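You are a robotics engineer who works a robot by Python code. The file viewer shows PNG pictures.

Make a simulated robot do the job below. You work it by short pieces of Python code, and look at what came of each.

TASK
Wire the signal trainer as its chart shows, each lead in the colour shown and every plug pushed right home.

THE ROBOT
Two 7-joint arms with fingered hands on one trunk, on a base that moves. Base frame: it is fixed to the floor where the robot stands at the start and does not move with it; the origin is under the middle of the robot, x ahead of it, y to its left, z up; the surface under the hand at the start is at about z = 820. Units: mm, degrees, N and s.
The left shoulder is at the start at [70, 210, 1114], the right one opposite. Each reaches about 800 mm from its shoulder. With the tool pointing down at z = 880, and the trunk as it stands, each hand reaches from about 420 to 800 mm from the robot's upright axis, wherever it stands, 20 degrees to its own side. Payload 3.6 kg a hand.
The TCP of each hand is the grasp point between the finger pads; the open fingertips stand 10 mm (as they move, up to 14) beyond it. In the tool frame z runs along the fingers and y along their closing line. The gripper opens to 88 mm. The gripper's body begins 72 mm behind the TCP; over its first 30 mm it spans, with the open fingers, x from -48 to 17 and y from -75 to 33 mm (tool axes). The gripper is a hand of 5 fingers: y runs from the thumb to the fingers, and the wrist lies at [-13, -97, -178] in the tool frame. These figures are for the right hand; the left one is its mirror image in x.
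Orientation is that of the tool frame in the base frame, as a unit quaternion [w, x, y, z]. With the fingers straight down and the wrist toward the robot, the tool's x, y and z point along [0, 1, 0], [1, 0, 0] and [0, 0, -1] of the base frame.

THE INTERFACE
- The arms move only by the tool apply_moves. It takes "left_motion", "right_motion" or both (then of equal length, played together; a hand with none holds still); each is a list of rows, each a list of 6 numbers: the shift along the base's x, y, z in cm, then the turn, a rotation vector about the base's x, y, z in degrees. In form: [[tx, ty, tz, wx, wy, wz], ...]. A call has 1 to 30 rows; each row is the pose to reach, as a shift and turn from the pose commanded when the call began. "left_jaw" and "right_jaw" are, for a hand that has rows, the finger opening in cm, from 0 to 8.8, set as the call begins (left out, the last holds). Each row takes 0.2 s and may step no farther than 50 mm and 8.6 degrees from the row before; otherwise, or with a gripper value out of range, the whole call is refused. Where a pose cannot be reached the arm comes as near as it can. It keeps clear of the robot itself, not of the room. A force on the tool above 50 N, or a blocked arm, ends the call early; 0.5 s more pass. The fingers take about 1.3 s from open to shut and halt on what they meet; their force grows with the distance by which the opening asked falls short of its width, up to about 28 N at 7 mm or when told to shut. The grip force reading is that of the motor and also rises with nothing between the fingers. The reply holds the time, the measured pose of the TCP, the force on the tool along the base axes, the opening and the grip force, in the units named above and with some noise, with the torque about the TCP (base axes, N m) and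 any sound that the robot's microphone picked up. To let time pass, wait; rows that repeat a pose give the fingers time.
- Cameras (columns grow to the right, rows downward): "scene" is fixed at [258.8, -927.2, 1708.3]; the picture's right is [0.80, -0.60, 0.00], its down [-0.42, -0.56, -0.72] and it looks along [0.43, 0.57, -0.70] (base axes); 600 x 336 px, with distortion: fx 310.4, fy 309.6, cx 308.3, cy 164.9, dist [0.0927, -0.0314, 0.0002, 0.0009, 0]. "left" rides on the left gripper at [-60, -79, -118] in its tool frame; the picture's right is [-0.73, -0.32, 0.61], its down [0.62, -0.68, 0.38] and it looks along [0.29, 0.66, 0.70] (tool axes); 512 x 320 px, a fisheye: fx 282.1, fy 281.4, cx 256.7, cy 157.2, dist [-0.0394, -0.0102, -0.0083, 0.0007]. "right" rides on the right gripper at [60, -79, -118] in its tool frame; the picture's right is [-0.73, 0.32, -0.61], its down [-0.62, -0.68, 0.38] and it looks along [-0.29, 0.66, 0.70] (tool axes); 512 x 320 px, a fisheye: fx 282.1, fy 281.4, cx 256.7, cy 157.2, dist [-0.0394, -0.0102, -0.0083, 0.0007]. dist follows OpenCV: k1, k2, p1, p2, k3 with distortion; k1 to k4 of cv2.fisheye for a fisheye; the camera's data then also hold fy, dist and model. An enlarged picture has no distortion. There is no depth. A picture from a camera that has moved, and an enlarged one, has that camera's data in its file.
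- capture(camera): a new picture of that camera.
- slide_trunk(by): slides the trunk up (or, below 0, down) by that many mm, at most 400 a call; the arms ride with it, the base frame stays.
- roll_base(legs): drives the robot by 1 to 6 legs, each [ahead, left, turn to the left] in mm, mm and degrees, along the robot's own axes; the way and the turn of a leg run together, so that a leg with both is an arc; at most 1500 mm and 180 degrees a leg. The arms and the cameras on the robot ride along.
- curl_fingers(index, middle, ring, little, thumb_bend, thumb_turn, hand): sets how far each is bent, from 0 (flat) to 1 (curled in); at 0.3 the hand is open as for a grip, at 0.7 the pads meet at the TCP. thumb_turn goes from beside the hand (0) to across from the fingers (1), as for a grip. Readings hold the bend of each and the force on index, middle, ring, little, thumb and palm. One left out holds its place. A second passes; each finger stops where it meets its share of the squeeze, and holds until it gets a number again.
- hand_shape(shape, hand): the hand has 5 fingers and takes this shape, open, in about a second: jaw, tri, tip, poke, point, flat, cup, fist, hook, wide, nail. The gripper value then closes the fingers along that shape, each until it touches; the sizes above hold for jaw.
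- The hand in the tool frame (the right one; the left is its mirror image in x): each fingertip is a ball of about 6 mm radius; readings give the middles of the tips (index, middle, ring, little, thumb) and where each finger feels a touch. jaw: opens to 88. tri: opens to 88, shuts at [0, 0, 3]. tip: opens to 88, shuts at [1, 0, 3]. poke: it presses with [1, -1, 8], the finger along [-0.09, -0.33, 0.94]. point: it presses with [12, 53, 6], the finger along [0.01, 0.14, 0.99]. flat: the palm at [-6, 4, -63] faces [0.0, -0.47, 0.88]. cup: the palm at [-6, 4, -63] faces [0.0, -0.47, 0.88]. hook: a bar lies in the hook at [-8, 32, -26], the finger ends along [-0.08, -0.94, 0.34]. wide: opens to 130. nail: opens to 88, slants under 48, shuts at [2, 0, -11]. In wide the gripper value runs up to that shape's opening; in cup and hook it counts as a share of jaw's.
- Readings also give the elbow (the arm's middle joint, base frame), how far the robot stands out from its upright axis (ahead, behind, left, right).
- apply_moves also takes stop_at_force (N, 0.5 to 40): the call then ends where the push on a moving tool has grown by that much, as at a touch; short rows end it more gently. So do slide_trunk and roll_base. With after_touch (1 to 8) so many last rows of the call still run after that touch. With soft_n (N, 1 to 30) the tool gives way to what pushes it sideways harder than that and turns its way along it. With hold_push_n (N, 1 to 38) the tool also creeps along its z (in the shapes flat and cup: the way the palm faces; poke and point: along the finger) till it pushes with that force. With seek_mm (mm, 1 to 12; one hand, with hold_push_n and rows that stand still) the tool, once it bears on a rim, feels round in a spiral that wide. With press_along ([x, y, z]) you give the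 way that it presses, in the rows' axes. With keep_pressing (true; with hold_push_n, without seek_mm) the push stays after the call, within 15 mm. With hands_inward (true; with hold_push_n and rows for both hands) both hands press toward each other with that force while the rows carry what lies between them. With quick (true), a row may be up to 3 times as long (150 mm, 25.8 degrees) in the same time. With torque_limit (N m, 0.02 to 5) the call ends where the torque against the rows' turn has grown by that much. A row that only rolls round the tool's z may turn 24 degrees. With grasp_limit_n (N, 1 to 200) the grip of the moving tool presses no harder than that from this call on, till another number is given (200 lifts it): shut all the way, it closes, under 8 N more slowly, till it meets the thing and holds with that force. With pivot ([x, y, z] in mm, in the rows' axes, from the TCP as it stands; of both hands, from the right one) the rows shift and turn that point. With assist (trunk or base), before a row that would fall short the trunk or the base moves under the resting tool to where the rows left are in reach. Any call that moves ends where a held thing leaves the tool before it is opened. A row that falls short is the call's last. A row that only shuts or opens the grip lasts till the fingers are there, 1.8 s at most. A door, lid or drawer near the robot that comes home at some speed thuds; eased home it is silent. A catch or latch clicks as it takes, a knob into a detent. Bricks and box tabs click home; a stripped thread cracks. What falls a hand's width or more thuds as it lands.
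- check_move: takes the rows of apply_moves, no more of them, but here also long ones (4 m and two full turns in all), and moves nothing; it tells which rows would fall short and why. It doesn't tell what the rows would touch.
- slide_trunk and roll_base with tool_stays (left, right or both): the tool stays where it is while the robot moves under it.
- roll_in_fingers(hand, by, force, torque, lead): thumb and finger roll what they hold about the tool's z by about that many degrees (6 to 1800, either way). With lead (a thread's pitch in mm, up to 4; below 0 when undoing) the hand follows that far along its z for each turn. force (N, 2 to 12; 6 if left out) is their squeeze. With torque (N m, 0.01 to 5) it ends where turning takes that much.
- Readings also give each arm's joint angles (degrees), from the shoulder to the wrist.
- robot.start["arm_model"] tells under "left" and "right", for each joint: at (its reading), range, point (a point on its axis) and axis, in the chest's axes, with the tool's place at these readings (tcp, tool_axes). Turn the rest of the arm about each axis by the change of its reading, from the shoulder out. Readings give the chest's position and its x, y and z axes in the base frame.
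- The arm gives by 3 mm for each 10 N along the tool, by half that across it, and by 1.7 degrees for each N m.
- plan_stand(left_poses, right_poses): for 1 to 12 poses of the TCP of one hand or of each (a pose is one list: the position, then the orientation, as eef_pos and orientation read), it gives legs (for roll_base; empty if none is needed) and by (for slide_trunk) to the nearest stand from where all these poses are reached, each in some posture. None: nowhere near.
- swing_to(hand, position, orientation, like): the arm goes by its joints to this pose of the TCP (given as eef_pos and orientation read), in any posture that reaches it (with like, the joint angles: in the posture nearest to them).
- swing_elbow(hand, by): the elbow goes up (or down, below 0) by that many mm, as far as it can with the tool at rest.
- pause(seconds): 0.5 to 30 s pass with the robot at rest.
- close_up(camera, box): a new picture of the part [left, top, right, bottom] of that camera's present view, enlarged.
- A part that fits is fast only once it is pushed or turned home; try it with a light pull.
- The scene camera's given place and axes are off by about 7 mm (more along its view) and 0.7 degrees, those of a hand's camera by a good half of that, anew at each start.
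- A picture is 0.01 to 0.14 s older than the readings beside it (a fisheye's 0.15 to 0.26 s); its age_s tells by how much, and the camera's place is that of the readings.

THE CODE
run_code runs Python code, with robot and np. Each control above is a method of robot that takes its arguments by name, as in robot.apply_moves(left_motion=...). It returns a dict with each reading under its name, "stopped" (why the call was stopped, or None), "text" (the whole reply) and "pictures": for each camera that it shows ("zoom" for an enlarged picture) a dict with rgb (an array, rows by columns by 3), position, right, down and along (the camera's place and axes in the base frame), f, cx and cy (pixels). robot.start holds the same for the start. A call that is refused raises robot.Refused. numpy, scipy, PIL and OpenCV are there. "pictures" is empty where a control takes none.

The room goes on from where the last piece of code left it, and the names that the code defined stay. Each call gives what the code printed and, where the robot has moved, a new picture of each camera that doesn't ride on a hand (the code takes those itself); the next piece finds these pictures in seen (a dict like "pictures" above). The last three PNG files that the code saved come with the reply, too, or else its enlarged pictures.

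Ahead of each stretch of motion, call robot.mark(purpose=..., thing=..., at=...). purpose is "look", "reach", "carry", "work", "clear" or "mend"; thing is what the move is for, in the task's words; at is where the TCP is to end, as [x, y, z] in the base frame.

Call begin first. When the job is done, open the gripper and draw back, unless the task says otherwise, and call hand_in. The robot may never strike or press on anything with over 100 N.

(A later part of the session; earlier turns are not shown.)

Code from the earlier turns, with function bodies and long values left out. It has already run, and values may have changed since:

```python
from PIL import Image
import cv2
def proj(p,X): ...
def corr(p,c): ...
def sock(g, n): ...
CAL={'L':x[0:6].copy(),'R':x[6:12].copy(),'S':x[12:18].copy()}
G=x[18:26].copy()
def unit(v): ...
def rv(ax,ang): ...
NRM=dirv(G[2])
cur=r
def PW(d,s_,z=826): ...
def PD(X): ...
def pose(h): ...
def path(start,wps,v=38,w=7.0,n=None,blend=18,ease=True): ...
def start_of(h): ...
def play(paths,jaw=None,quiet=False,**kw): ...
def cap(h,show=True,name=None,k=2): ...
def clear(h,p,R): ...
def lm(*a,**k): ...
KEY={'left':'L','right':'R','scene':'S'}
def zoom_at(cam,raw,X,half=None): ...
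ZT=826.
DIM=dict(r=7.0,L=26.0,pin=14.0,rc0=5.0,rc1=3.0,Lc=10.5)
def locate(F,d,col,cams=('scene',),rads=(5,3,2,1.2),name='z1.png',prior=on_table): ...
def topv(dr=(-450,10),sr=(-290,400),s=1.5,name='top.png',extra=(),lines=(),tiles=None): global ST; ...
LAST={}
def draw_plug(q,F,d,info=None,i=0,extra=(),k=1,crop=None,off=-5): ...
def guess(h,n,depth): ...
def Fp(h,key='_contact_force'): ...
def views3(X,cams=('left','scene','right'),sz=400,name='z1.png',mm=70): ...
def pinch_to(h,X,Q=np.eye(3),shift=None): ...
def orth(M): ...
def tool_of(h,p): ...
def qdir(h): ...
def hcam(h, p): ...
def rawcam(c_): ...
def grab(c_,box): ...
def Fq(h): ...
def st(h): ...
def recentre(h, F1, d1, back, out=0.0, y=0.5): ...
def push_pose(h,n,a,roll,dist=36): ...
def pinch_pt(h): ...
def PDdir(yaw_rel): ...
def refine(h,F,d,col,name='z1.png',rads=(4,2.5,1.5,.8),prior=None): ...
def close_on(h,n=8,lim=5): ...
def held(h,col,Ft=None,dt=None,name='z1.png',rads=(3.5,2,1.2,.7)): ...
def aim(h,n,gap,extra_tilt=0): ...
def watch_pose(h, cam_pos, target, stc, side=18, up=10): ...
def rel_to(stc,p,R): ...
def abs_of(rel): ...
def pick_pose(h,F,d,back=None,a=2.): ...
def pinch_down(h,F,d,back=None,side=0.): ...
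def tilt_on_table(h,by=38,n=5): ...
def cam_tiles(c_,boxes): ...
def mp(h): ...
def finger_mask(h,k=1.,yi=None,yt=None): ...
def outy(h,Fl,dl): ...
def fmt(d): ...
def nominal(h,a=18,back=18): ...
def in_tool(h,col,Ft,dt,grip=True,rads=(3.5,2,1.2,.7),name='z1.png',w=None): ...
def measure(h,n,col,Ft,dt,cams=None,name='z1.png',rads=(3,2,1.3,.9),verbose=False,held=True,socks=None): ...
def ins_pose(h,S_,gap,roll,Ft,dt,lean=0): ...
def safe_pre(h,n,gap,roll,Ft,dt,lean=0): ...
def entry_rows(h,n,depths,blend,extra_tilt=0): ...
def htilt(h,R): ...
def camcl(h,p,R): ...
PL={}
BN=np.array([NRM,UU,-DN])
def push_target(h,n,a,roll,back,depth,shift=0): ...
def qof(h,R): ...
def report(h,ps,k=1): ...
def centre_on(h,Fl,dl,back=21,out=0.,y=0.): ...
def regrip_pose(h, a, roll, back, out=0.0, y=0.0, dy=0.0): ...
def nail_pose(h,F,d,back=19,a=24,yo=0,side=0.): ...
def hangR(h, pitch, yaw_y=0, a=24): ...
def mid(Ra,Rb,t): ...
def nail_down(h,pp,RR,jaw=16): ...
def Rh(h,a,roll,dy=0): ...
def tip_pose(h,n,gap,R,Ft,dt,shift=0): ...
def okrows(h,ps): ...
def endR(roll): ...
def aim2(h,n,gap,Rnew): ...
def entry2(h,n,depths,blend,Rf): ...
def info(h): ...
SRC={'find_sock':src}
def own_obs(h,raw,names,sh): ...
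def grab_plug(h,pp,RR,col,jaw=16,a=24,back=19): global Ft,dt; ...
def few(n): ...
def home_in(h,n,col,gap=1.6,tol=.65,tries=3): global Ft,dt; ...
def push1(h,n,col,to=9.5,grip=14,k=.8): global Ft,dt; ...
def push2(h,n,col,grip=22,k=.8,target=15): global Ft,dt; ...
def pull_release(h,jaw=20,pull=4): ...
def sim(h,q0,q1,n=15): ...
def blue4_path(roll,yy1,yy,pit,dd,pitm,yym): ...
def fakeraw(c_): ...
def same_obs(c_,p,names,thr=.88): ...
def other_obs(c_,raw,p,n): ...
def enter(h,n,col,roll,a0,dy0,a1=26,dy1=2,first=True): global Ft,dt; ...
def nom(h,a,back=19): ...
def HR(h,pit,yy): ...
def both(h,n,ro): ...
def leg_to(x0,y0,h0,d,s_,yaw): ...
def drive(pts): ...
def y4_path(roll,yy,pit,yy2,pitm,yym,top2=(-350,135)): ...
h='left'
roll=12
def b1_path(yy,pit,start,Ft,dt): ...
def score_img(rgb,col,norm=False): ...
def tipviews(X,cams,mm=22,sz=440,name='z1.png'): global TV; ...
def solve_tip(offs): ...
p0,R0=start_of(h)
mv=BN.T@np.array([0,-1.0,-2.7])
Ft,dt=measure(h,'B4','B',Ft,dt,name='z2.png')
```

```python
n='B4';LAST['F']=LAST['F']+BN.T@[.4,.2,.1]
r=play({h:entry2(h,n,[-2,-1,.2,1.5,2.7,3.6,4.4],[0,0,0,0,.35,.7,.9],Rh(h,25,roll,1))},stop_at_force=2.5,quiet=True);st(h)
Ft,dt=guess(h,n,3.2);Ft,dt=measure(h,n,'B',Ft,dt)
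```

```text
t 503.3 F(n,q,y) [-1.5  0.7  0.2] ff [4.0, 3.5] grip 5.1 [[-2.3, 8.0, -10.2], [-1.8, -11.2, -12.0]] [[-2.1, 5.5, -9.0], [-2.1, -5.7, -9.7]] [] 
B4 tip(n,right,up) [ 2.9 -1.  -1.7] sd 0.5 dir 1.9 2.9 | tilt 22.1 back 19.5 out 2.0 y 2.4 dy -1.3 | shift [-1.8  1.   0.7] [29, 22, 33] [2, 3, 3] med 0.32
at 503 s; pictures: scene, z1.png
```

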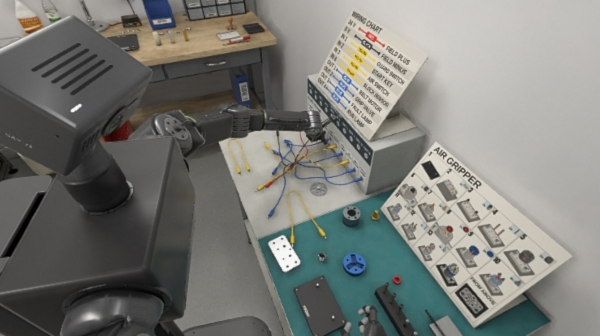

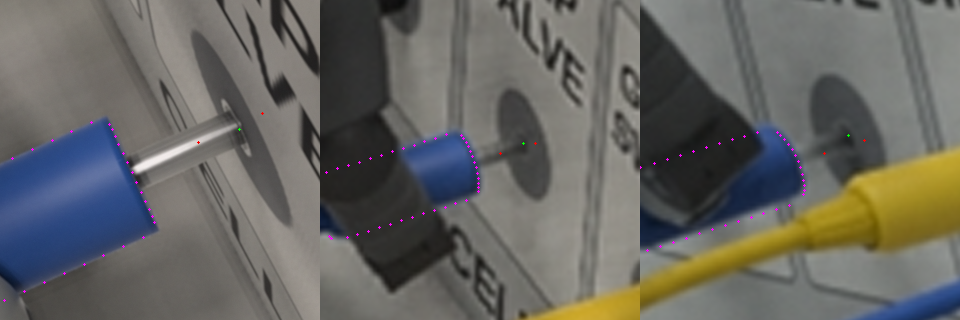

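```python
p0,R0=start_of(h)
r=play({h:[(p0+NRM*x,R0) for x in (1.5,3,4.2)]},jaw={h:0},grasp_limit_n=7,quiet=True);st(h)
Ft,dt=guess(h,n,5);Ft,dt=measure(h,n,'B',Ft,dt,cams=('left','scene'))
```

```text
t 504.4 F(n,q,y) [-5.   0.5  0.8] ff [6.6, 5.7] grip 7.0 [[-2.3, 8.0, -10.2], [-2.0, -9.8, -12.1]] [[-2.2, 5.0, -9.3], [-0.6, -4.9, -8.6]] [] 
B4 tip(n,right,up) [ 4.4 -1.4 -2.7] sd 0.9 dir -0.1 0.8 | tilt 23.5 back 17.7 out 2.0 y 2.6 dy 0.9 | shift [-2.7  0.9 -1. ] [23, 21] [2, 3] med 0.35
at 504 s; pictures: scene, z1.png
```

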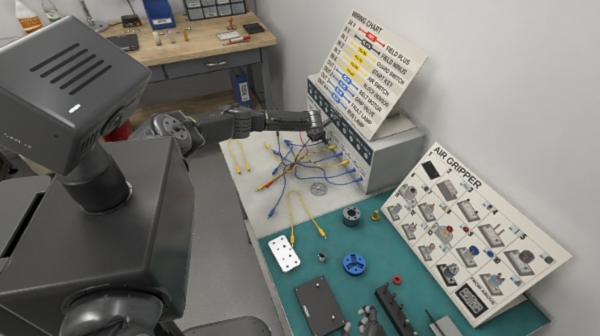

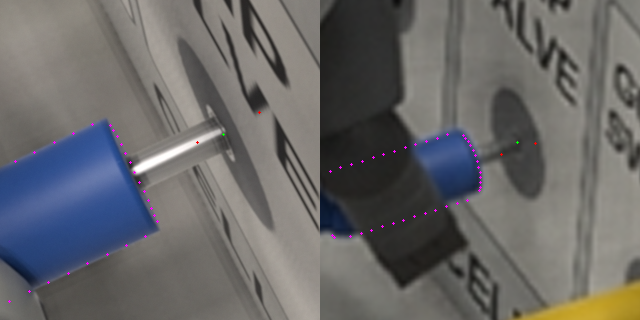

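```python
src=SRC['measure'].replace("held=True,socks=None):","held=True,socks=None,inhole=False):").replace("                if held: Fl,dl=","                if inhole: w_=S_+NRM*1.5-F2;r.append((w_-M2[:,0]*(w_@M2[:,0]))/.15)\n                if held: Fl,dl=")
SRC['measure']=src;exec(src)
pt,Rt=pose(h);d0=unit(NRM+np.array([0,0,.07]));F0=sock(G,n)-d0*9.3
Ft,dt=measure(h,n,'B',Rt.T@(F0-pt-LAST['shift']),Rt.T@d0,inhole=True,rads=(2,1.3,.9))
views3(sock(G,n)-NRM*20,sz=500,mm=60,name='z2.png')
```

```text
B4 tip(n,right,up) [ 3.8 -0.1  0.1] sd 0.2 dir 1.4 4.4 | tilt 20.3 back 17.2 out 2.1 y 2.7 dy -1.3 | shift [-3.   1.6 -0. ] [23, 21, 30] [2, 3, 3] med 0.44
at 504 s; pictures: z1.png, z2.png
```

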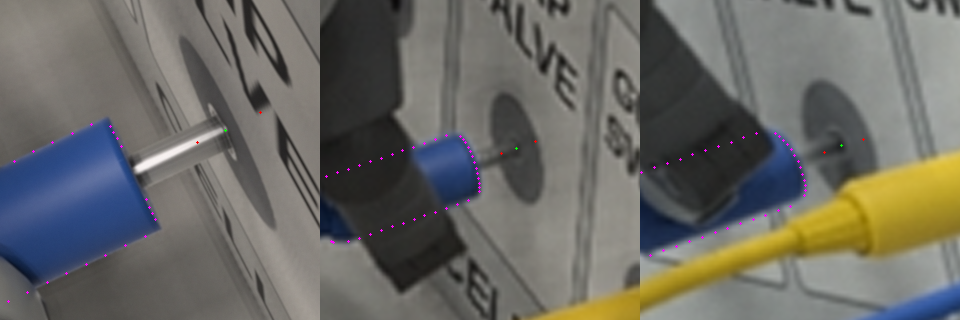

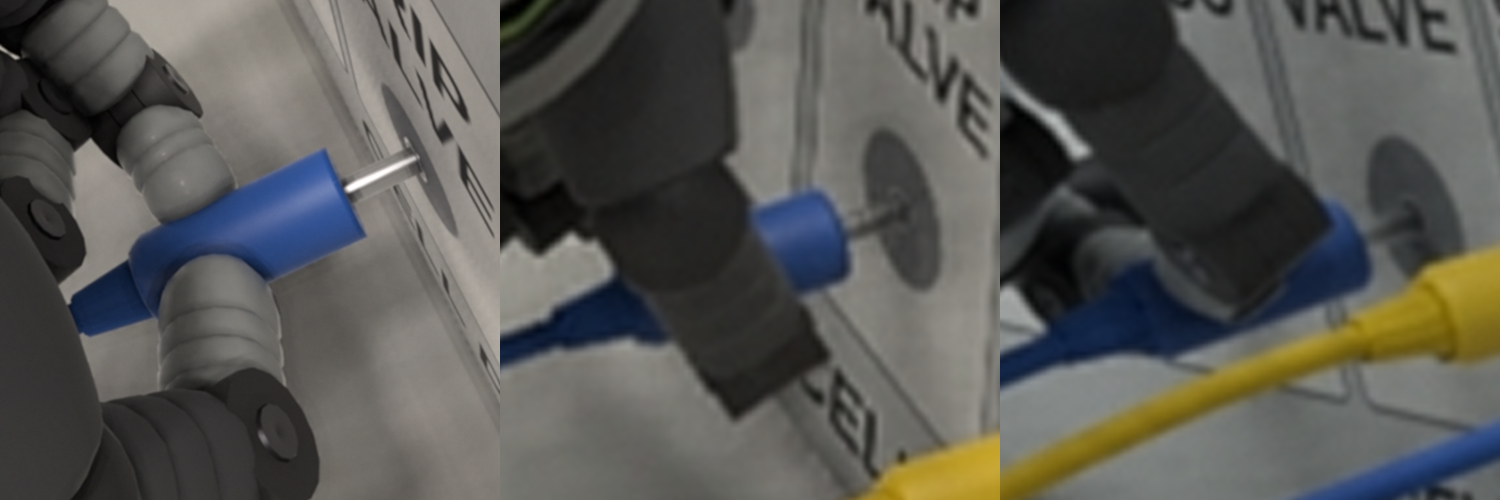

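```python
def regrip(h,n,col,back=21,out=-.8,jaw=15,grip=6):
    global Ft,dt
    p0,R0=start_of(h);f=max(0,-Fq(h)[0]);o=LAST['o'];q_=qdir(h);dd=LAST['d']
    u=p0-NRM*f/2.3;tg=u-dd*(back-o['back'])+q_*(o['out']-out+.7)
    r=play({h:[(u,R0),(u,R0),((u+tg)/2,R0),(tg,R0)]},jaw={h:jaw},quiet=True)
    pt,Rt=pose(h);Ft,dt=measure(h,n,col,Rt.T@(LAST['F']-pt-LAST['shift']),Rt.T@LAST['d'],held=False,inhole=True,rads=(2.5,2,1.3,.9),name='z2.png')
    o=LAST['o'];p0,R0=start_of(h);tg=p0+q_*np.clip(o['out']-out,-2,2)-LAST['d']*np.clip(back-o['back'],-2,2)*.7
    r=play({h:[(tg,R0)]*4},jaw={h:0},grasp_limit_n=grip,quiet=True);st(h)
    pt,Rt=pose(h);Ft,dt=measure(h,n,col,Rt.T@(LAST['F']-pt-LAST['shift']),Rt.T@LAST['d'],inhole=True,rads=(2.5,2,1.3,.9))
regrip(h,n,'B')
```

```text
B4 tip(n,right,up) [3.9 0.1 0.2] sd 0.2 dir 2.9 4.7 | tilt 20.4 back 21.7 out 0.0 y 4.1 dy -2.6 | shift [-1.9  1.6  2.5] [28, 20, 31] [1, 3, 3] med 0.21
t 507.2 F(n,q,y) [-0.  -0.4  0.2] ff [4.9, 4.3] grip 6.7 [[-2.7, 7.6, -10.1], [-1.3, -11.2, -11.6]] [[-2.2, 5.0, -12.4], [-2.2, -7.6, -12.8]] [] 
B4 tip(n,right,up) [3.9 0.  0.1] sd 0.2 dir 2.0 1.4 | tilt 23.4 back 21.9 out -2.1 y 2.5 dy -1.1 | shift [-2.   1.3  2.1] [31, 19, 28] [1, 3, 3] med 0.24
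at 507 s; pictures: scene, z2.png, z1.png
```

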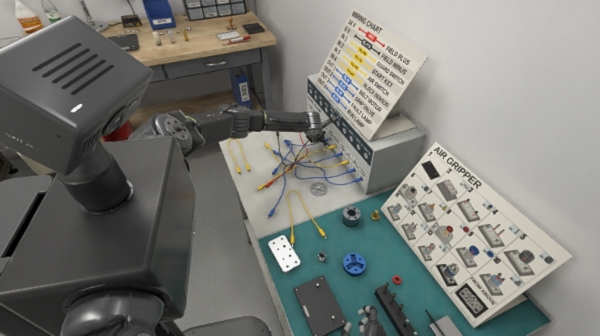

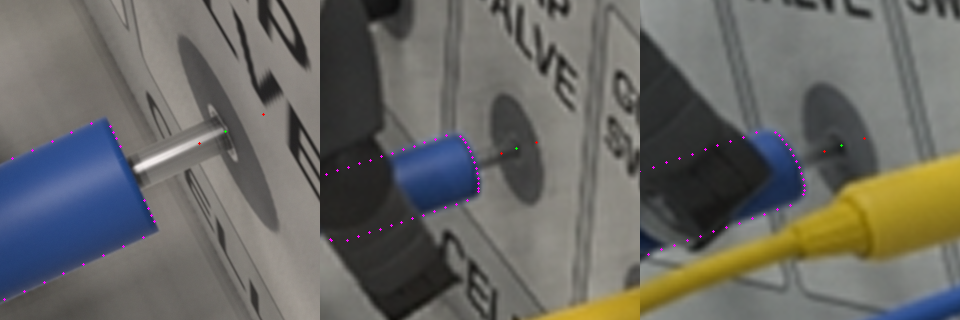

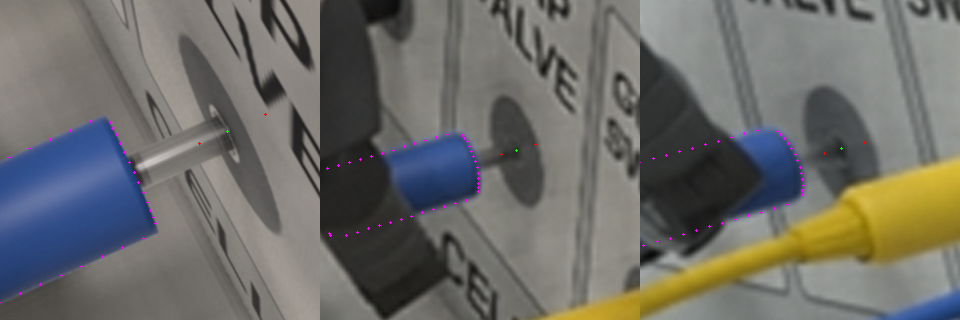

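```python
def push1(h,n,col,to=10,grip=14,k=.8):
    global Ft,dt
    p0,R0=start_of(h);d=LAST['d'];x0=LAST['err'][0];lat=(d-NRM*(d@NRM))*(LAST['o']['back']+DIM['pin']-1)*k;L=to-x0
    r=play({h:[(p0+lat*a+NRM*L*b,R0) for a,b in ((.5,.03),(1,.12),(1,.3),(1,.55),(1,.8),(1,1))]},jaw={h:0},grasp_limit_n=grip,quiet=True);st(h)
    Ft,dt=guess(h,n,to-3);Ft,dt=measure(h,n,col,Ft,dt,inhole=True)
def push2(h,n,col,grip=22,k=.8,target=15):
    global Ft,dt
    p0,R0=start_of(h);d=LAST['d'];x0=LAST['err'][0];lat=(d-NRM*(d@NRM))*(LAST['o']['back']+DIM['pin']-3)*k;L=13.5-x0+(target+Fq(h)[0])/2.3+1.2
    r=play({h:[(p0+lat*a+NRM*L*b,R0) for a,b in ((.6,.03),(1,.12),(1,.3),(1,.5),(1,.7),(1,.87),(1,1))]},jaw={h:0},grasp_limit_n=grip,quiet=True);st(h)
    Ft,dt=guess(h,n,13);Ft,dt=measure(h,n,col,Ft,dt,inhole=True);info(h)
push1(h,n,'B',10.5,14,1.2)
if -2.6<LAST['o']['out']<1.5 and LAST['o']['back']>15 and LAST['err'][0]>5: push2(h,n,'B')
```

```text
t 508.7 F(n,q,y) [-5.8 -1.6  1.5] ff [12.4, 10.6] grip 13.4 [[-3.9, 7.8, -11.2], [-2.4, -9.5, -13.4]] [[-4.6, 4.7, -12.1], [-1.8, -5.9, -14.2]] [] 
B4 tip(n,right,up) [ 7.5  0.  -0. ] sd 0.2 dir 1.8 -0.3 | tilt 24.9 back 21.1 out -3.5 y 3.1 dy -0.7 | shift [-2.7 -0.   0.5] [31, 18, 25] [2, 2, 3] med 0.24
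at 509 s; pictures: scene, z1.png
```

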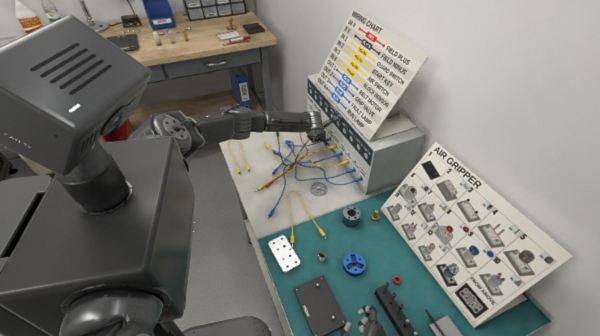

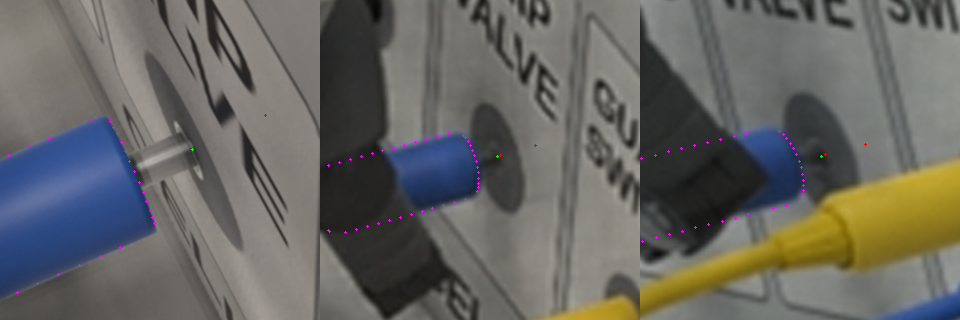

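```python
LAST['d']=unit(LAST['d']-qdir(h)*.05);push2(h,n,'B',grip=20)
```

```text
t 510.8 F(n,q,y) [-13.4   6.3   1. ] ff [15.7, 14.9] grip 19.7 [[-2.9, 7.0, -10.0], [0.4, -7.6, -14.1]] [[-4.3, 5.4, -12.4], [10.3, 1.8, -27.3], [-1.5, -5.6, -15.7]] [] 
B4 tip(n,right,up) [9.9 0.4 0. ] sd 0.3 dir 3.7 0.0 | tilt 25.0 back 13.8 out -5.3 y 3.6 dy -2.7 | shift [-3.3 -0.9  1.1] [22, 6, 14] [1, 2, 2] med 0.21
hand tilt/dy [24.3  0.9] cam 10 q [41.7, 51.8, -46.7, 43.9, 37.1, -53.6, 113.4]
at 511 s; pictures: scene, z1.png
```

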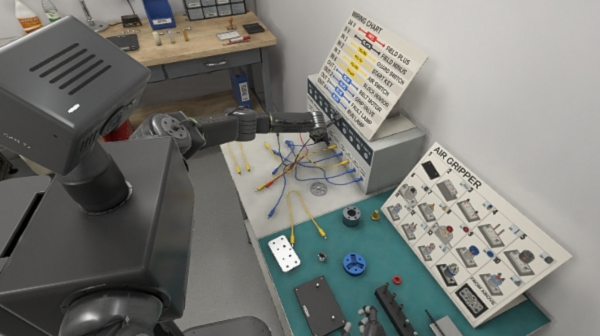

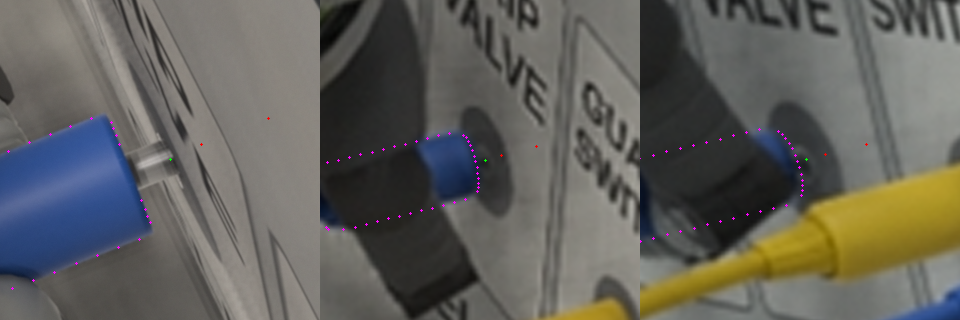

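```python
def regrip(h,n,col,roll,back=21,out=-.3,a=26.5,dy=1,jaw=15,grip=14):
    global Ft,dt
    p0,R0=start_of(h);f=max(0,-Fq(h)[0]);u=p0-NRM*f/2.3;y=2. if h=='left' else 0.
    R=Rh(h,a,roll,dy);d=unit(LAST['d']+NRM);F=sock(G,n)+NRM*1.5-d*(DIM['pin']+1.5-LAST['err'][0])
    tg=(F-d*back-qof(h,R)*out-R[:,1]*y-R@mp(h)-LAST['shift'],R)
    if f>4: play({h:[((p0+u)/2,R0),(u,R0)]},quiet=True)
    r=play({h:[(u,R0)]*2+path((u,R0),[tg],v=5,w=3,n=3)},jaw={h:jaw},quiet=True)
    pt,Rt=pose(h);Ft,dt=measure(h,n,col,Rt.T@(F-pt-LAST['shift']),Rt.T@d,held=False,inhole=True,rads=(2.5,2,1.3,.9),name='z2.png')
    o=LAST['o'];p0,R0=start_of(h);tg=p0+qdir(h)*np.clip(o['out']-out,-2.5,2.5)-LAST['d']*np.clip(back-o['back'],-2,2)*.7+R0[:,1]*np.clip(o['y']-y,-2,2)*.7
    r=play({h:[(tg,R0)]*4},jaw={h:0},grasp_limit_n=grip,quiet=True);st(h)
    pt,Rt=pose(h);Ft,dt=measure(h,n,col,Rt.T@(LAST['F']-pt-LAST['shift']),Rt.T@LAST['d'],inhole=True,rads=(2.5,2,1.3,.9))
robot.mark(purpose='mend',thing='blue plug in GRIP VALVE',at=[float(x) for x in (sock(G,'B4')-NRM*25)])
regrip(h,n,'B',roll,out=.3)
```

```text
B4 tip(n,right,up) [ 9.3 -0.1  0.1] sd 0.2 dir -0.1 1.1 | tilt 25.2 back 18.3 out 0.3 y 2.4 dy 1.0 | shift [-3.6  1.6  0.8] [30, 21, 27] [1, 2, 3] med 0.34
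t 516.0 F(n,q,y) [ 0.5 -0.3  0.6] ff [5.6, 5.2] grip 5.9 [[-2.4, 7.7, -10.8], [-2.6, -12.2, -12.1]] [[-3.0, 5.2, -9.3], [-1.6, -6.7, -11.1]] [] 
B4 tip(n,right,up) [ 9.2 -0.  -0. ] sd 0.2 dir 0.7 0.1 | tilt 26.3 back 19.2 out -0.6 y 1.5 dy 0.3 | shift [-1.7  0.6  1.4] [28, 21, 29] [1, 2, 3] med 0.28
at 516 s; pictures: scene, z2.png, z1.png
```

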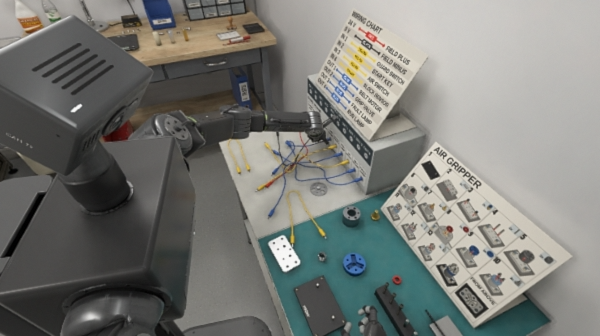

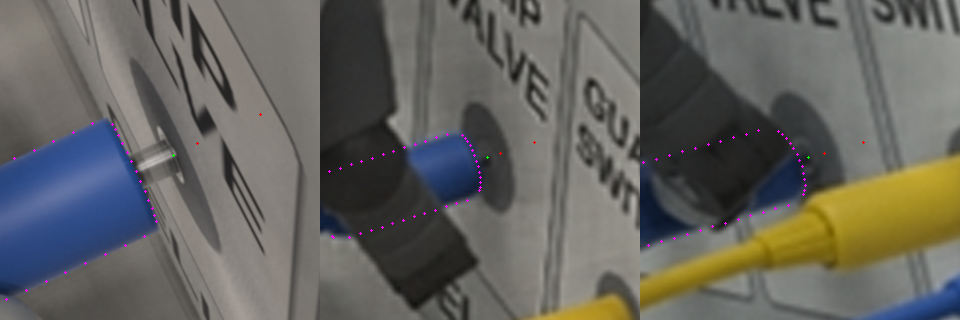

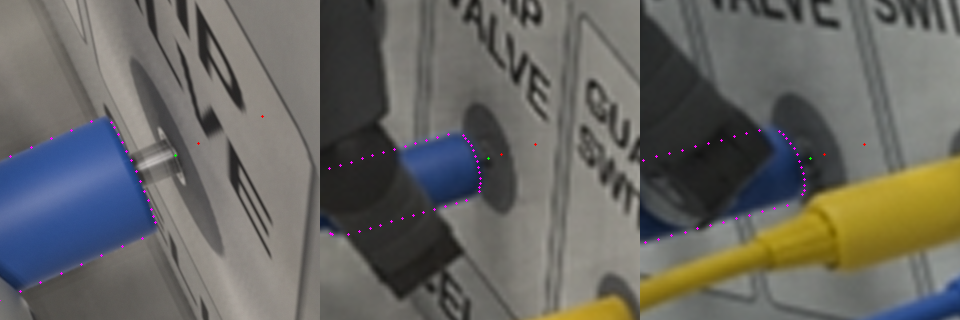

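```python
def push2(h,n,col,grip=22,k=.8,target=15):
    global Ft,dt
    p0,R0=start_of(h);d=LAST['d'];x0=LAST['err'][0];lat=(d-NRM*(d@NRM))*(LAST['o']['back']+DIM['pin']-3)*k;L=13.5-x0+(target+Fq(h)[0])/2.3+1.2
    wait=[(.3,0)]*(3 if cur[h+'_finger forces'][0]<9 else 0)
    r=play({h:[(p0+lat*a+NRM*L*b,R0) for a,b in wait+[(.6,.03),(1,.12),(1,.3),(1,.5),(1,.7),(1,.87),(1,1)]]},jaw={h:0},grasp_limit_n=grip,quiet=True);st(h)
    Ft,dt=guess(h,n,13);Ft,dt=measure(h,n,col,Ft,dt,inhole=True);info(h)
robot.mark(purpose='work',thing='blue lead plug into GRIP VALVE',at=[float(x) for x in (sock(G,'B4')-NRM*20)])
push2(h,n,'B')
```

```text
t 518.8 F(n,q,y) [-12.5  -0.4   0.6] ff [20.4, 20.5] grip 22.0 [[-4.4, 8.3, -9.6], [1.0, -10.1, -13.0]] [[-2.9, 5.2, -8.2], [-0.3, -7.2, -9.8]] ['heard: snap'] 
B4 tip(n,right,up) [13.4  0.3  0.3] sd 0.2 dir 2.0 1.4 | tilt 25.4 back 14.6 out 0.5 y 1.6 dy -1.2 | shift [-2.7  0.1  0.8] [28, 17, 21] [1, 2, 3] med 0.34
hand tilt/dy [26.3  1. ] cam 12 q [41.1, 52.1, -45.8, 44.4, 36.2, -52.5, 114.7]
at 519 s; pictures: scene, z1.png
```

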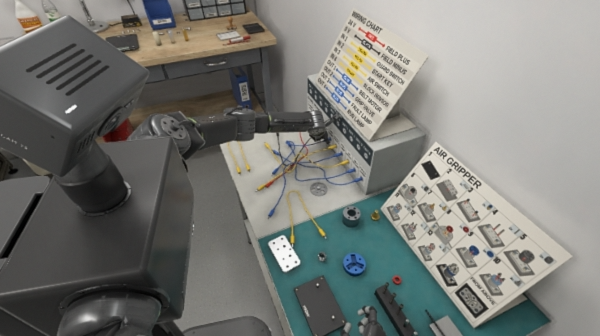

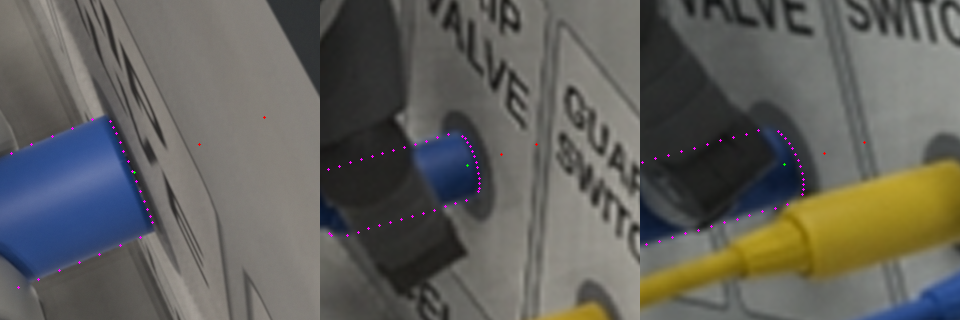

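```python
h='left';pull_release(h,15,4);topv()
PL['B1b']=locate(*PL['B1b'],'B',name='z1.png')
```

```text
pull 2.4 N [19.2, 17.5]
F [ 628.37 -158.51  826.1 ] panel [-282.92   23.64  826.1 ] yaw -104.1 pitch 0.0 {'n': [0], 'inl': 0, 'med': 99}
at 522 s; pictures: scene, top.png, z1.png
```

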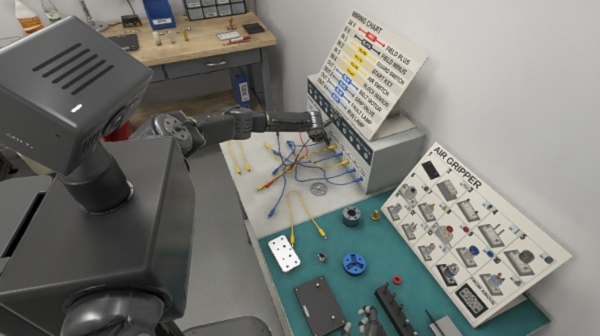

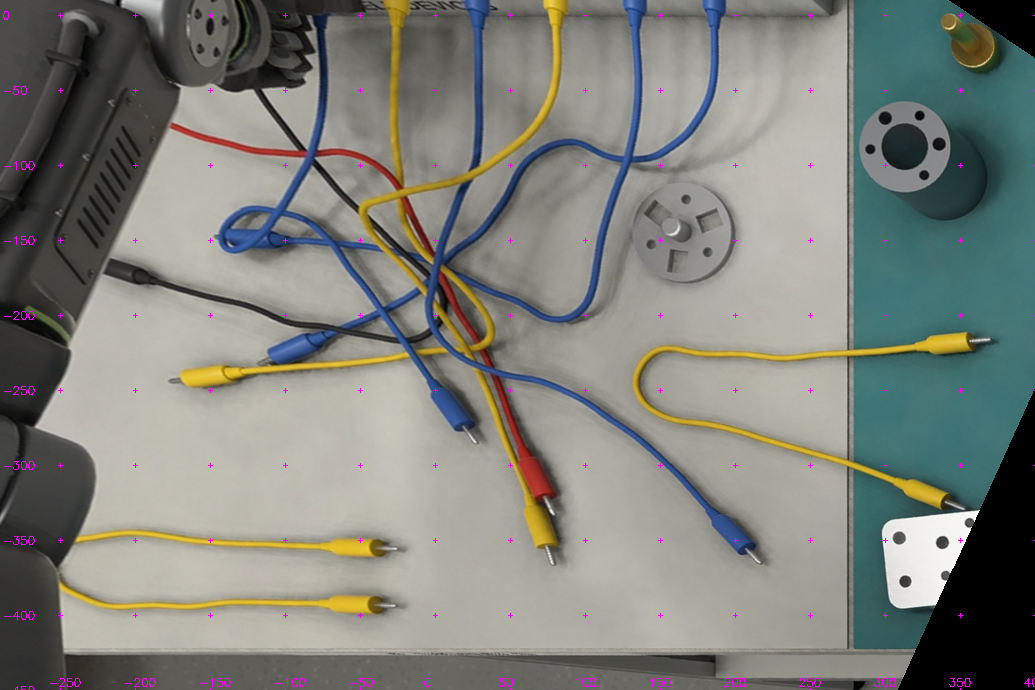

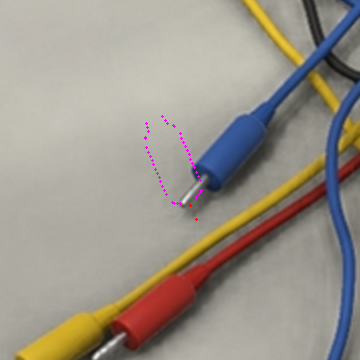

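```python
h='left';PL['B1b']=locate(PW(-273,20,ZT),PDdir(-145),'B',name='z1.png');F,d=PL['B1b'];pp,RR=nail_pose(h,F,d,19.5,22,-2,0)
def pitched(h,R,pit): return rv(R[:,1],np.radians(pit)*(1 if h=='right' else -1))@R
def reach_path(h,pp,RR,via=None,up=30,t=.35):
    p0,R0=start_of(h);q0=qof(h,R0);a=p0-q0*up-NRM*10
    if via is None: via=a*.6+pp*.4;via[2]=max(a[2]+10,960) if a[2]<1000 else a[2]-20
    W=[(a,R0),(via,mid(R0,RR,t)),(pp+[0,0,80],RR),(pp+[0,0,26],RR)]
    return path((p0,R0),W,w=8)
def top_path(h,n,roll,start,Ft,dt,a=20,pit=18,dm=-200,zm=1010,t=.5):
    pre=tip_pose(h,n,9,Rh(h,a,roll,0),Ft,dt,BN.T@[-2.5,0,0]);p0,R0=start;P0=PD(p0);P1=PD(pre[0])
    W=[(p0+[0,0,85]+NRM*10,pitched(h,mid(R0,pre[1],.08),pit*.6)),(PW(max(dm,P0[0]+40),(P0[1]+P1[1])/2,zm),pitched(h,mid(R0,pre[1],t),pit)),(pre[0]-NRM*45+[0,0,6],pre[1]),pre]
    return path(start,W,v=40,w=8,blend=25),pre
ps=reach_path(h,pp,RR);print(len(ps),okrows(h,ps+[(pp,RR)]))
for roll in (55,45,35):
    a,pre=top_path(h,'T7',roll,(pp+[0,0,21],RR),*nom(h,22,19));rows=ps[1::3]+[(pp,RR)]+a[1::2]+[pre,(pre[0]+NRM*29,pre[1])];print(roll,len(a),len(rows),okrows(h,rows[-30:]),clear(h,pre[0]+NRM*25,pre[1]),[lm(h,*p) for p in a[::4]])
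```

```text
F [ 637.7  -157.07  826.09] panel [-274.03   20.47  826.09] yaw -154.5 pitch 0.2 {'n': [42], 'inl': 42, 'med': 1.0}
22 ok
55 22 21 row 21 (row 21: joint 1, 5 at its end (1 is at the shoulder); short by 13.0 mm and 0.0 degrees (142, 4) [4, -1, 10, 22, 15, 12]
45 22 21 ok (146, 4) [1, -1, 17, 26, 16, 10]
35 22 21 ok (150, 4) [1, 0, 21, 26, 15, 6]
at 522 s; pictures: scene, z1.png
```

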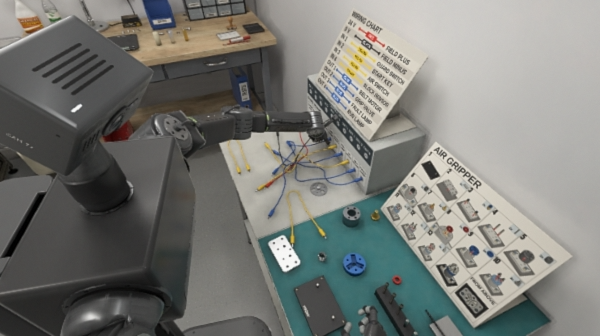

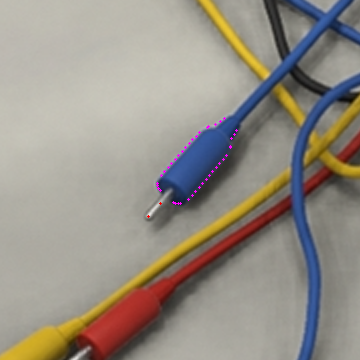

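```python
robot.mark(purpose='reach',thing='free plug of the blue GRIP VALVE lead',at=[float(x) for x in pp])
r=play({h:ps},jaw={h:16})
F2,d2,inf=refine(h,F,d,'B',name='z1.png');pp,RR=nail_pose(h,F2,d2,19.5,22,-2,0)
for roll in (45,35,55):
    a,pre=top_path(h,'T7',roll,(pp+[0,0,21],RR),*nom(h,22,19));rows=[(pp,RR)]+a+[(pre[0]+NRM*29,pre[1])];print(roll,len(a),len(rows),okrows(h,rows[-30:]))
```

```text
t 527.1 stopped=None
 left pos [653.2, -149.5, 841.6] F [0.5, 0.2, -0.1] M [0.01, -0.01, 0.04] w 17.0 grip 0.2 q [-2.2, 65.8, -14.7, 52.3, 122.5, -76.3, -82.3]
 >left joints allow a turn about the tool's z of: [0.0, -90.0]
moved by [ 1.36 -2.37 -1.41] yaw -154.5 -> -157.3 pitch -2.4 {'n': [30], 'inl': 30, 'med': 0.44}
45 23 25 ok
35 22 24 ok
55 23 25 row 25 (row 25: joint 1, 5 at its end (1 is at the shoulder); short by 14.0 mm and 0.0 degrees
at 527 s; pictures: scene, z1.png
```

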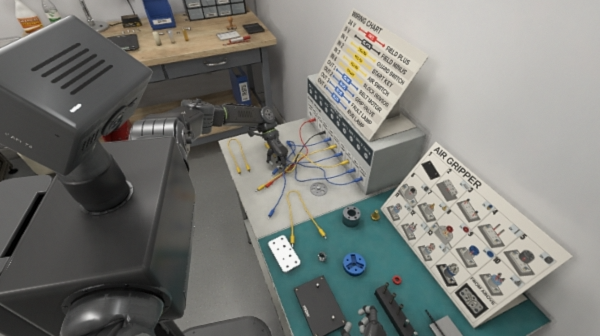

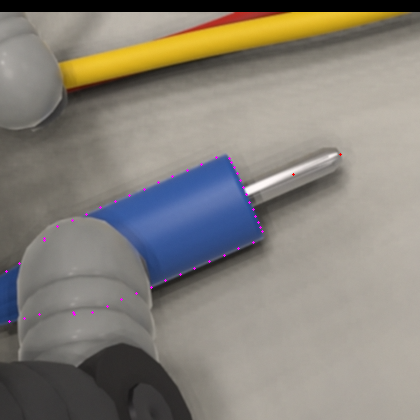

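```python
roll=40;n='T7'
def carry_top(h,n,col,roll,**kw):
    global Ft,dt
    o=outy(h,Ft,dt)
    if abs(o['out'])>2.2 or o['back']<14: print('poor grip');return False
    a,pre=top_path(h,n,roll,start_of(h),Ft,dt,**kw);t_=okrows(h,(a+[(pre[0]+NRM*29,pre[1])])[-30:]);print(len(a),t_)
    if t_!='ok': return False
    r=play({h:a})
    LAST['shift']=BN.T@[-2.5,0,0];LAST['h']=h
    Ft,dt=in_tool(h,col,Ft,dt,name=None,rads=(6,4,2.5,1.5,.8))
    Ft,dt=measure(h,n,col,Ft,dt,verbose=True,rads=(4,3,2,1.3,.9));info(h);return True
if grab_plug(h,pp,RR,'B',a=22):
    robot.mark(purpose='carry',thing='blue lead from GRIP VALVE to OUT 2',at=[float(x) for x in (sock(G,n)-NRM*35)])
    carry_top(h,n,'B',roll)
```

```text
tips [7.7, 31.5, 32.0, 34.4, 8.7] None True [0.0, 0.5, 2.1]
t 531.3 F(n,q,y) [0.2 2.3 0.3] ff [4.5, 5.5] grip 4.9 [[-2.5, 7.1, -10.1], [-2.4, -12.4, -10.7]] [[-3.1, 3.4, -9.5], [-1.8, -7.5, -10.6]] [] 
tips [7.7, 8.2]
t 532.4 F(n,q,y) [-0.5  0.2 -0.4] ff [4.6, 4.5] grip 5.0 [[-2.5, 7.1, -10.1], [-2.4, -12.4, -10.7]] [[-3.3, 4.3, -10.1], [-1.7, -7.0, -11.0]] [] 
hand cam: tilt 25.3 back 19.6 out -0.5 y 1.0 dy -3.9 {'n': [35], 'inl': 35, 'med': 0.41}
22 ok
t 537.7 stopped=None
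 left pos [847.6, -305.8, 982.0] F [0.3, 0.2, 0.9] M [0.02, 0.02, -0.03] w 5.8 grip 4.8 q [-63.6, 121.4, 25.1, 77.9, 111.7, -38.4, 122.4]
 >left_touch: [[-3.2, 5.3, -10.1], -, -, -, [-1.4, -6.5, -11.1]]
 >left joints allow a turn about the tool's z of: [50.0, -20.0]
hand cam: tilt 18.3 back 19.7 out -0.2 y 2.0 dy -4.9 {'n': [35], 'inl': 26, 'med': 1.34}
left T6 0.91(0.0,-0.0) T7 0.89(0.1,0.1) T8 0.91(-0.1,-0.1) B7 0.88(0.1,0.1)
scene T6 0.96(-0.1,0.0) T7 0.95(0.1,0.1) T8 0.97(0.0,0.1) T9 0.97(0.0,0.1)
right T7 0.96(-0.4,-0.7) T8 0.96(-0.3,-0.7) T9 0.96(-0.1,-0.7)
T7 tip(n,right,up) [-9.8 -2.5  3.4] sd 0.2 dir 2.8 4.7 | tilt 17.9 back 19.1 out -1.5 y 1.1 dy -4.8 | shift [-1.1  1.2 -0.5] [24, 28, 39] [4, 4, 3] med 0.38
hand tilt/dy [19.6  0.3] cam 24 q [-63.6, 121.4, 25.1, 77.9, 111.7, -38.4, 122.4]
at 538 s; pictures: scene, z1.png
```

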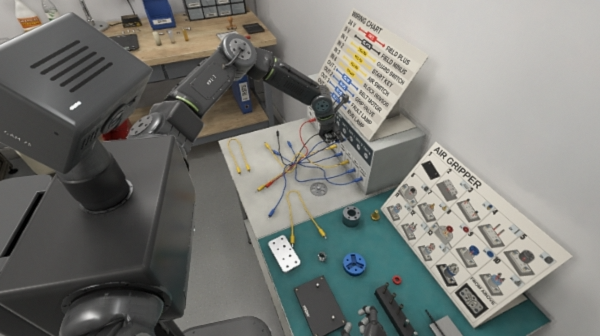

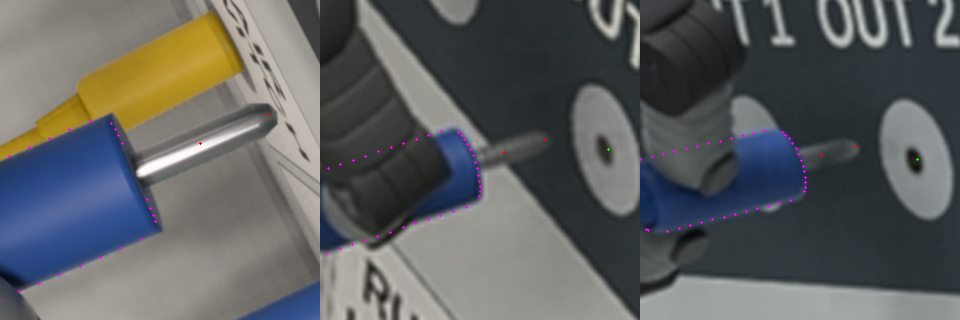

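```python
robot.mark(purpose='work',thing='blue lead plug into OUT 2',at=[float(x) for x in (sock(G,n)-NRM*20)])
tg=aim2(h,n,2,Rh(h,20,roll,-3));t_=okrows(h,[tg,(tg[0]+NRM*12,tg[1]),(tg[0]+NRM*24,tg[1])]);print(t_)
def enter(h,n,col,roll,a0,dy0,a1=26,dy1=2,first=True):
    global Ft,dt
    if first:
        tg=aim2(h,n,2.3,Rh(h,a0,roll,dy0));r=play({h:path(start_of(h),[tg],v=5,w=3,n=3)},quiet=True)
        Ft,dt=measure(h,n,col,Ft,dt)
    ok=home_in(h,n,col,gap=2,tol=.8,tries=2);info(h)
    if not ok: print('not lined up');return False
    return feed(h,n,col,roll,a1,dy1)
def feed(h,n,col,roll,a1,dy1):
    global Ft,dt
    e=LAST['err'][0]
    r=play({h:entry2(h,n,[min(e*.6,-.5),.3,1.6,2.7,3.6,4.4],[0,0,0,.35,.75,1.0],Rh(h,a1,roll,dy1))},stop_at_force=2.5,quiet=True);st(h)
    Ft,dt=guess(h,n,3.2);Ft,dt=measure(h,n,col,Ft,dt);return True
if t_=='ok': enter(h,n,'B',roll,20,-3,20,-3)
```

```text
ok
T7 tip(n,right,up) [-1.5  0.5 -0. ] sd 0.3 dir 1.4 4.0 | tilt 17.8 back 18.5 out -1.3 y 1.2 dy -6.8 | shift [-0.9 -0.  -1. ] [24, 15, 38] [4, 3, 3] med 0.27
hand tilt/dy [20.1 -3.2] cam 12 q [-65.8, 124.6, 25.8, 75.0, 113.8, -40.4, 125.0]
t 540.9 F(n,q,y) [-1.5  0.2  0.6] ff [5.1, 4.6] grip 4.2 [[-2.5, 7.1, -10.1], [-2.4, -12.4, -10.7]] [[-2.6, 4.9, -10.3], [-2.1, -6.7, -11.1]] [] 
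T7 tip(n,right,up) [ 1.9 -0.2 -0.3] sd 0.3 dir 1.3 2.6 | tilt 19.1 back 18.5 out -1.3 y 0.8 dy -5.7 | shift [-1.   0.2 -1.6] [23, 16, 38] [4, 2, 3] med 0.33
at 541 s; pictures: scene, z1.png
```

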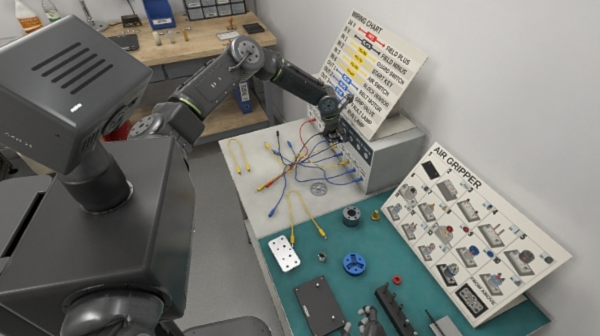

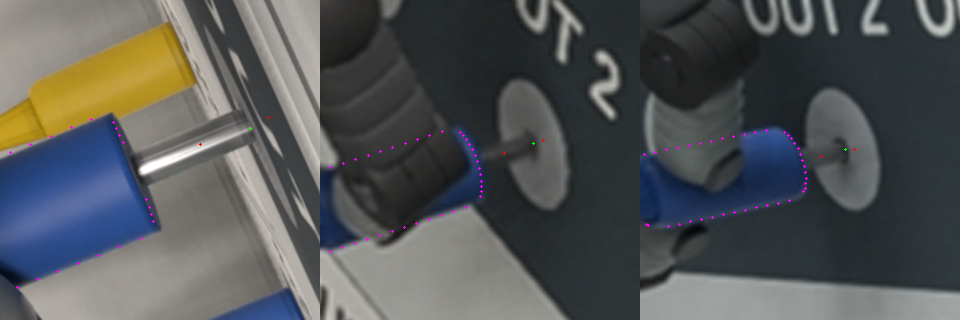

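```python
_own0=own_obs
def own_obs(h,raw,names,sh):
    if -PD(np.array(raw['position'])+sh)[0]<9: return [],'too flat'
    return _own0(h,raw,names,sh)
push1(h,n,'B',10.5,14,.9)
if -2.2<LAST['o']['out']<1.5 and LAST['o']['back']>15 and LAST['err'][0]>5: push2(h,n,'B')
```

```text
t 542.5 F(n,q,y) [-6.4  0.5  2.6] ff [14.1, 12.3] grip 14.1 [[-2.5, 7.1, -10.1], [-1.4, -10.0, -11.6]] [[-3.5, 5.5, -9.8], [-1.3, -7.5, -11.8]] [] 
T7 tip(n,right,up) [ 7.9 -0.1 -0.1] sd 0.3 dir -0.4 -0.6 | tilt 20.2 back 17.5 out 0.6 y 2.3 dy -2.3 | shift [-0.8  0.   0.8] [24, 21, 38] [0, 2, 2] med 0.25
t 544.5 F(n,q,y) [-13.3   1.1   3. ] ff [21.1, 19.1] grip 22.8 [[-2.5, 7.1, -10.1], [0.6, -10.0, -14.1]] [[-2.6, 4.5, -11.0], [-0.3, -5.9, -12.6]] ['heard: snap'] 
T7 tip(n,right,up) [13.3  0.2  0.1] sd 0.4 dir 1.6 -0.1 | tilt 21.0 back 13.6 out 0.6 y 2.8 dy -4.2 | shift [0.  0.5 2. ] [12, 17, 37] [0, 2, 2] med 0.26
hand tilt/dy [19.9 -3.1] cam -8 q [-65.8, 133.7, 15.1, 67.2, 136.6, -36.9, 111.3]
at 545 s; pictures: scene, z1.png
```

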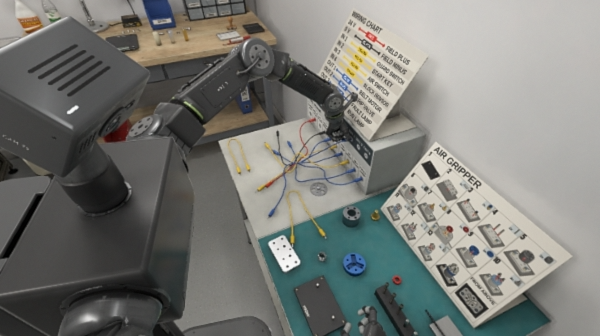

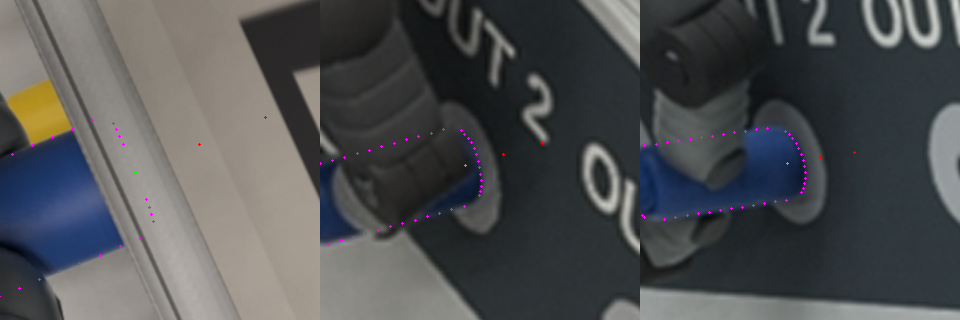

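```python
h='left';pull_release(h,18,4)
PL['b6']=locate(PW(-355,208,ZT),PDdir(-138),'B',name='z1.png');F,d=PL['b6'];pp,RR=nail_pose(h,F,d,19.5,22,-3,0);n='T9'
ps=reach_path(h,pp,RR);print(len(ps),okrows(h,ps+[(pp,RR)]))
for roll in (58,50,40,30):
    a,pre=top_path(h,n,roll,(pp+[0,0,21],RR),*nom(h,22,19),a=23);rows=ps[1::3]+[(pp,RR)]+a[1::2]+[pre,(pre[0]+NRM*29,pre[1])];print(roll,len(a),len(rows),okrows(h,rows[-30:]),[lm(h,*p) for p in a[::4]])
```

```text
pull 2.2 N [20.0, 20.1]
F [ 522.63 -326.22  826.09] panel [-354.99  208.34  826.09] yaw -148.8 pitch 0.2 {'n': [42], 'inl': 42, 'med': 0.94}
22 ok
58 22 21 ok [26, 21, 30, 33, 21, 29]
50 22 21 ok [26, 23, 29, 29, 18, 24]
40 22 21 row 17, 18, 19, 20, 21 (row 17: joint 2, 5 at its end (1 is at the shoulder); short by 8.0 mm and 4.0 degrees [25, 23, 29, 25, 13, 11]
30 22 21 row 16, 17, 18, 19, 20, 21 (row 16: joint 2, 5 at its end (1 is at the shoulder); short by 4.0 mm and 3.0 degr [25, 21, 25, 21, 7, 3]
at 547 s; pictures: scene, z1.png
```

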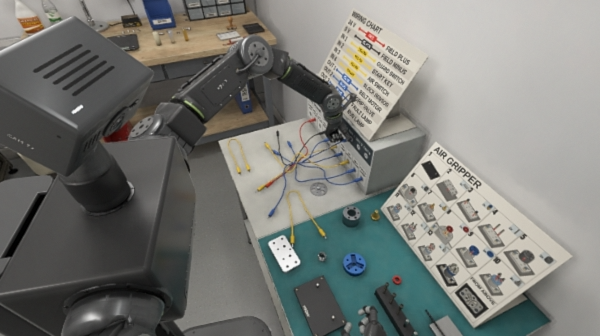

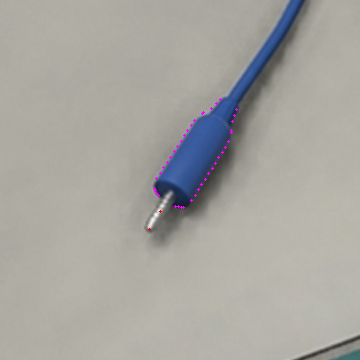

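```python
ps=reach_path(h,pp,RR,via=PW(-160,115,1020),t=.25);t_=okrows(h,ps+[(pp,RR)]);print(len(ps),t_)
if t_=='ok':
    robot.mark(purpose='reach',thing='free plug of the blue RUN LAMP lead',at=[float(x) for x in pp])
    r=play({h:ps},jaw={h:16})
    F2,d2,inf=refine(h,F,d,'B',name='z1.png');pp,RR=nail_pose(h,F2,d2,19.5,22,-3,0)
    for roll in (54,60,48):
        a,pre=top_path(h,n,roll,(pp+[0,0,21],RR),*nom(h,22,19),a=23);rows=[(pp,RR)]+a+[(pre[0]+NRM*29,pre[1])];print(roll,len(a),len(rows),okrows(h,rows[-30:]))
    cap('right');topv()
```

```text
22 ok
t 552.2 stopped=None
 left pos [533.9, -318.9, 845.3] F [0.2, -0.4, 0.3] M [0.02, -0.05, -0.03] w 14.9 grip 0.2 q [40.0, 87.8, -97.0, 107.8, 154.1, -19.2, -80.1]
 >left joints allow a turn about the tool's z of: [150.0, -10.0]
moved by [ 0.66 -3.49 -0.06] yaw -148.8 -> -149.0 pitch -0.1 {'n': [28], 'inl': 28, 'med': 0.17}
54 22 24 ok
60 22 24 ok
48 22 24 ok
at 552 s; pictures: scene, z1.png, right.png, top.png
```

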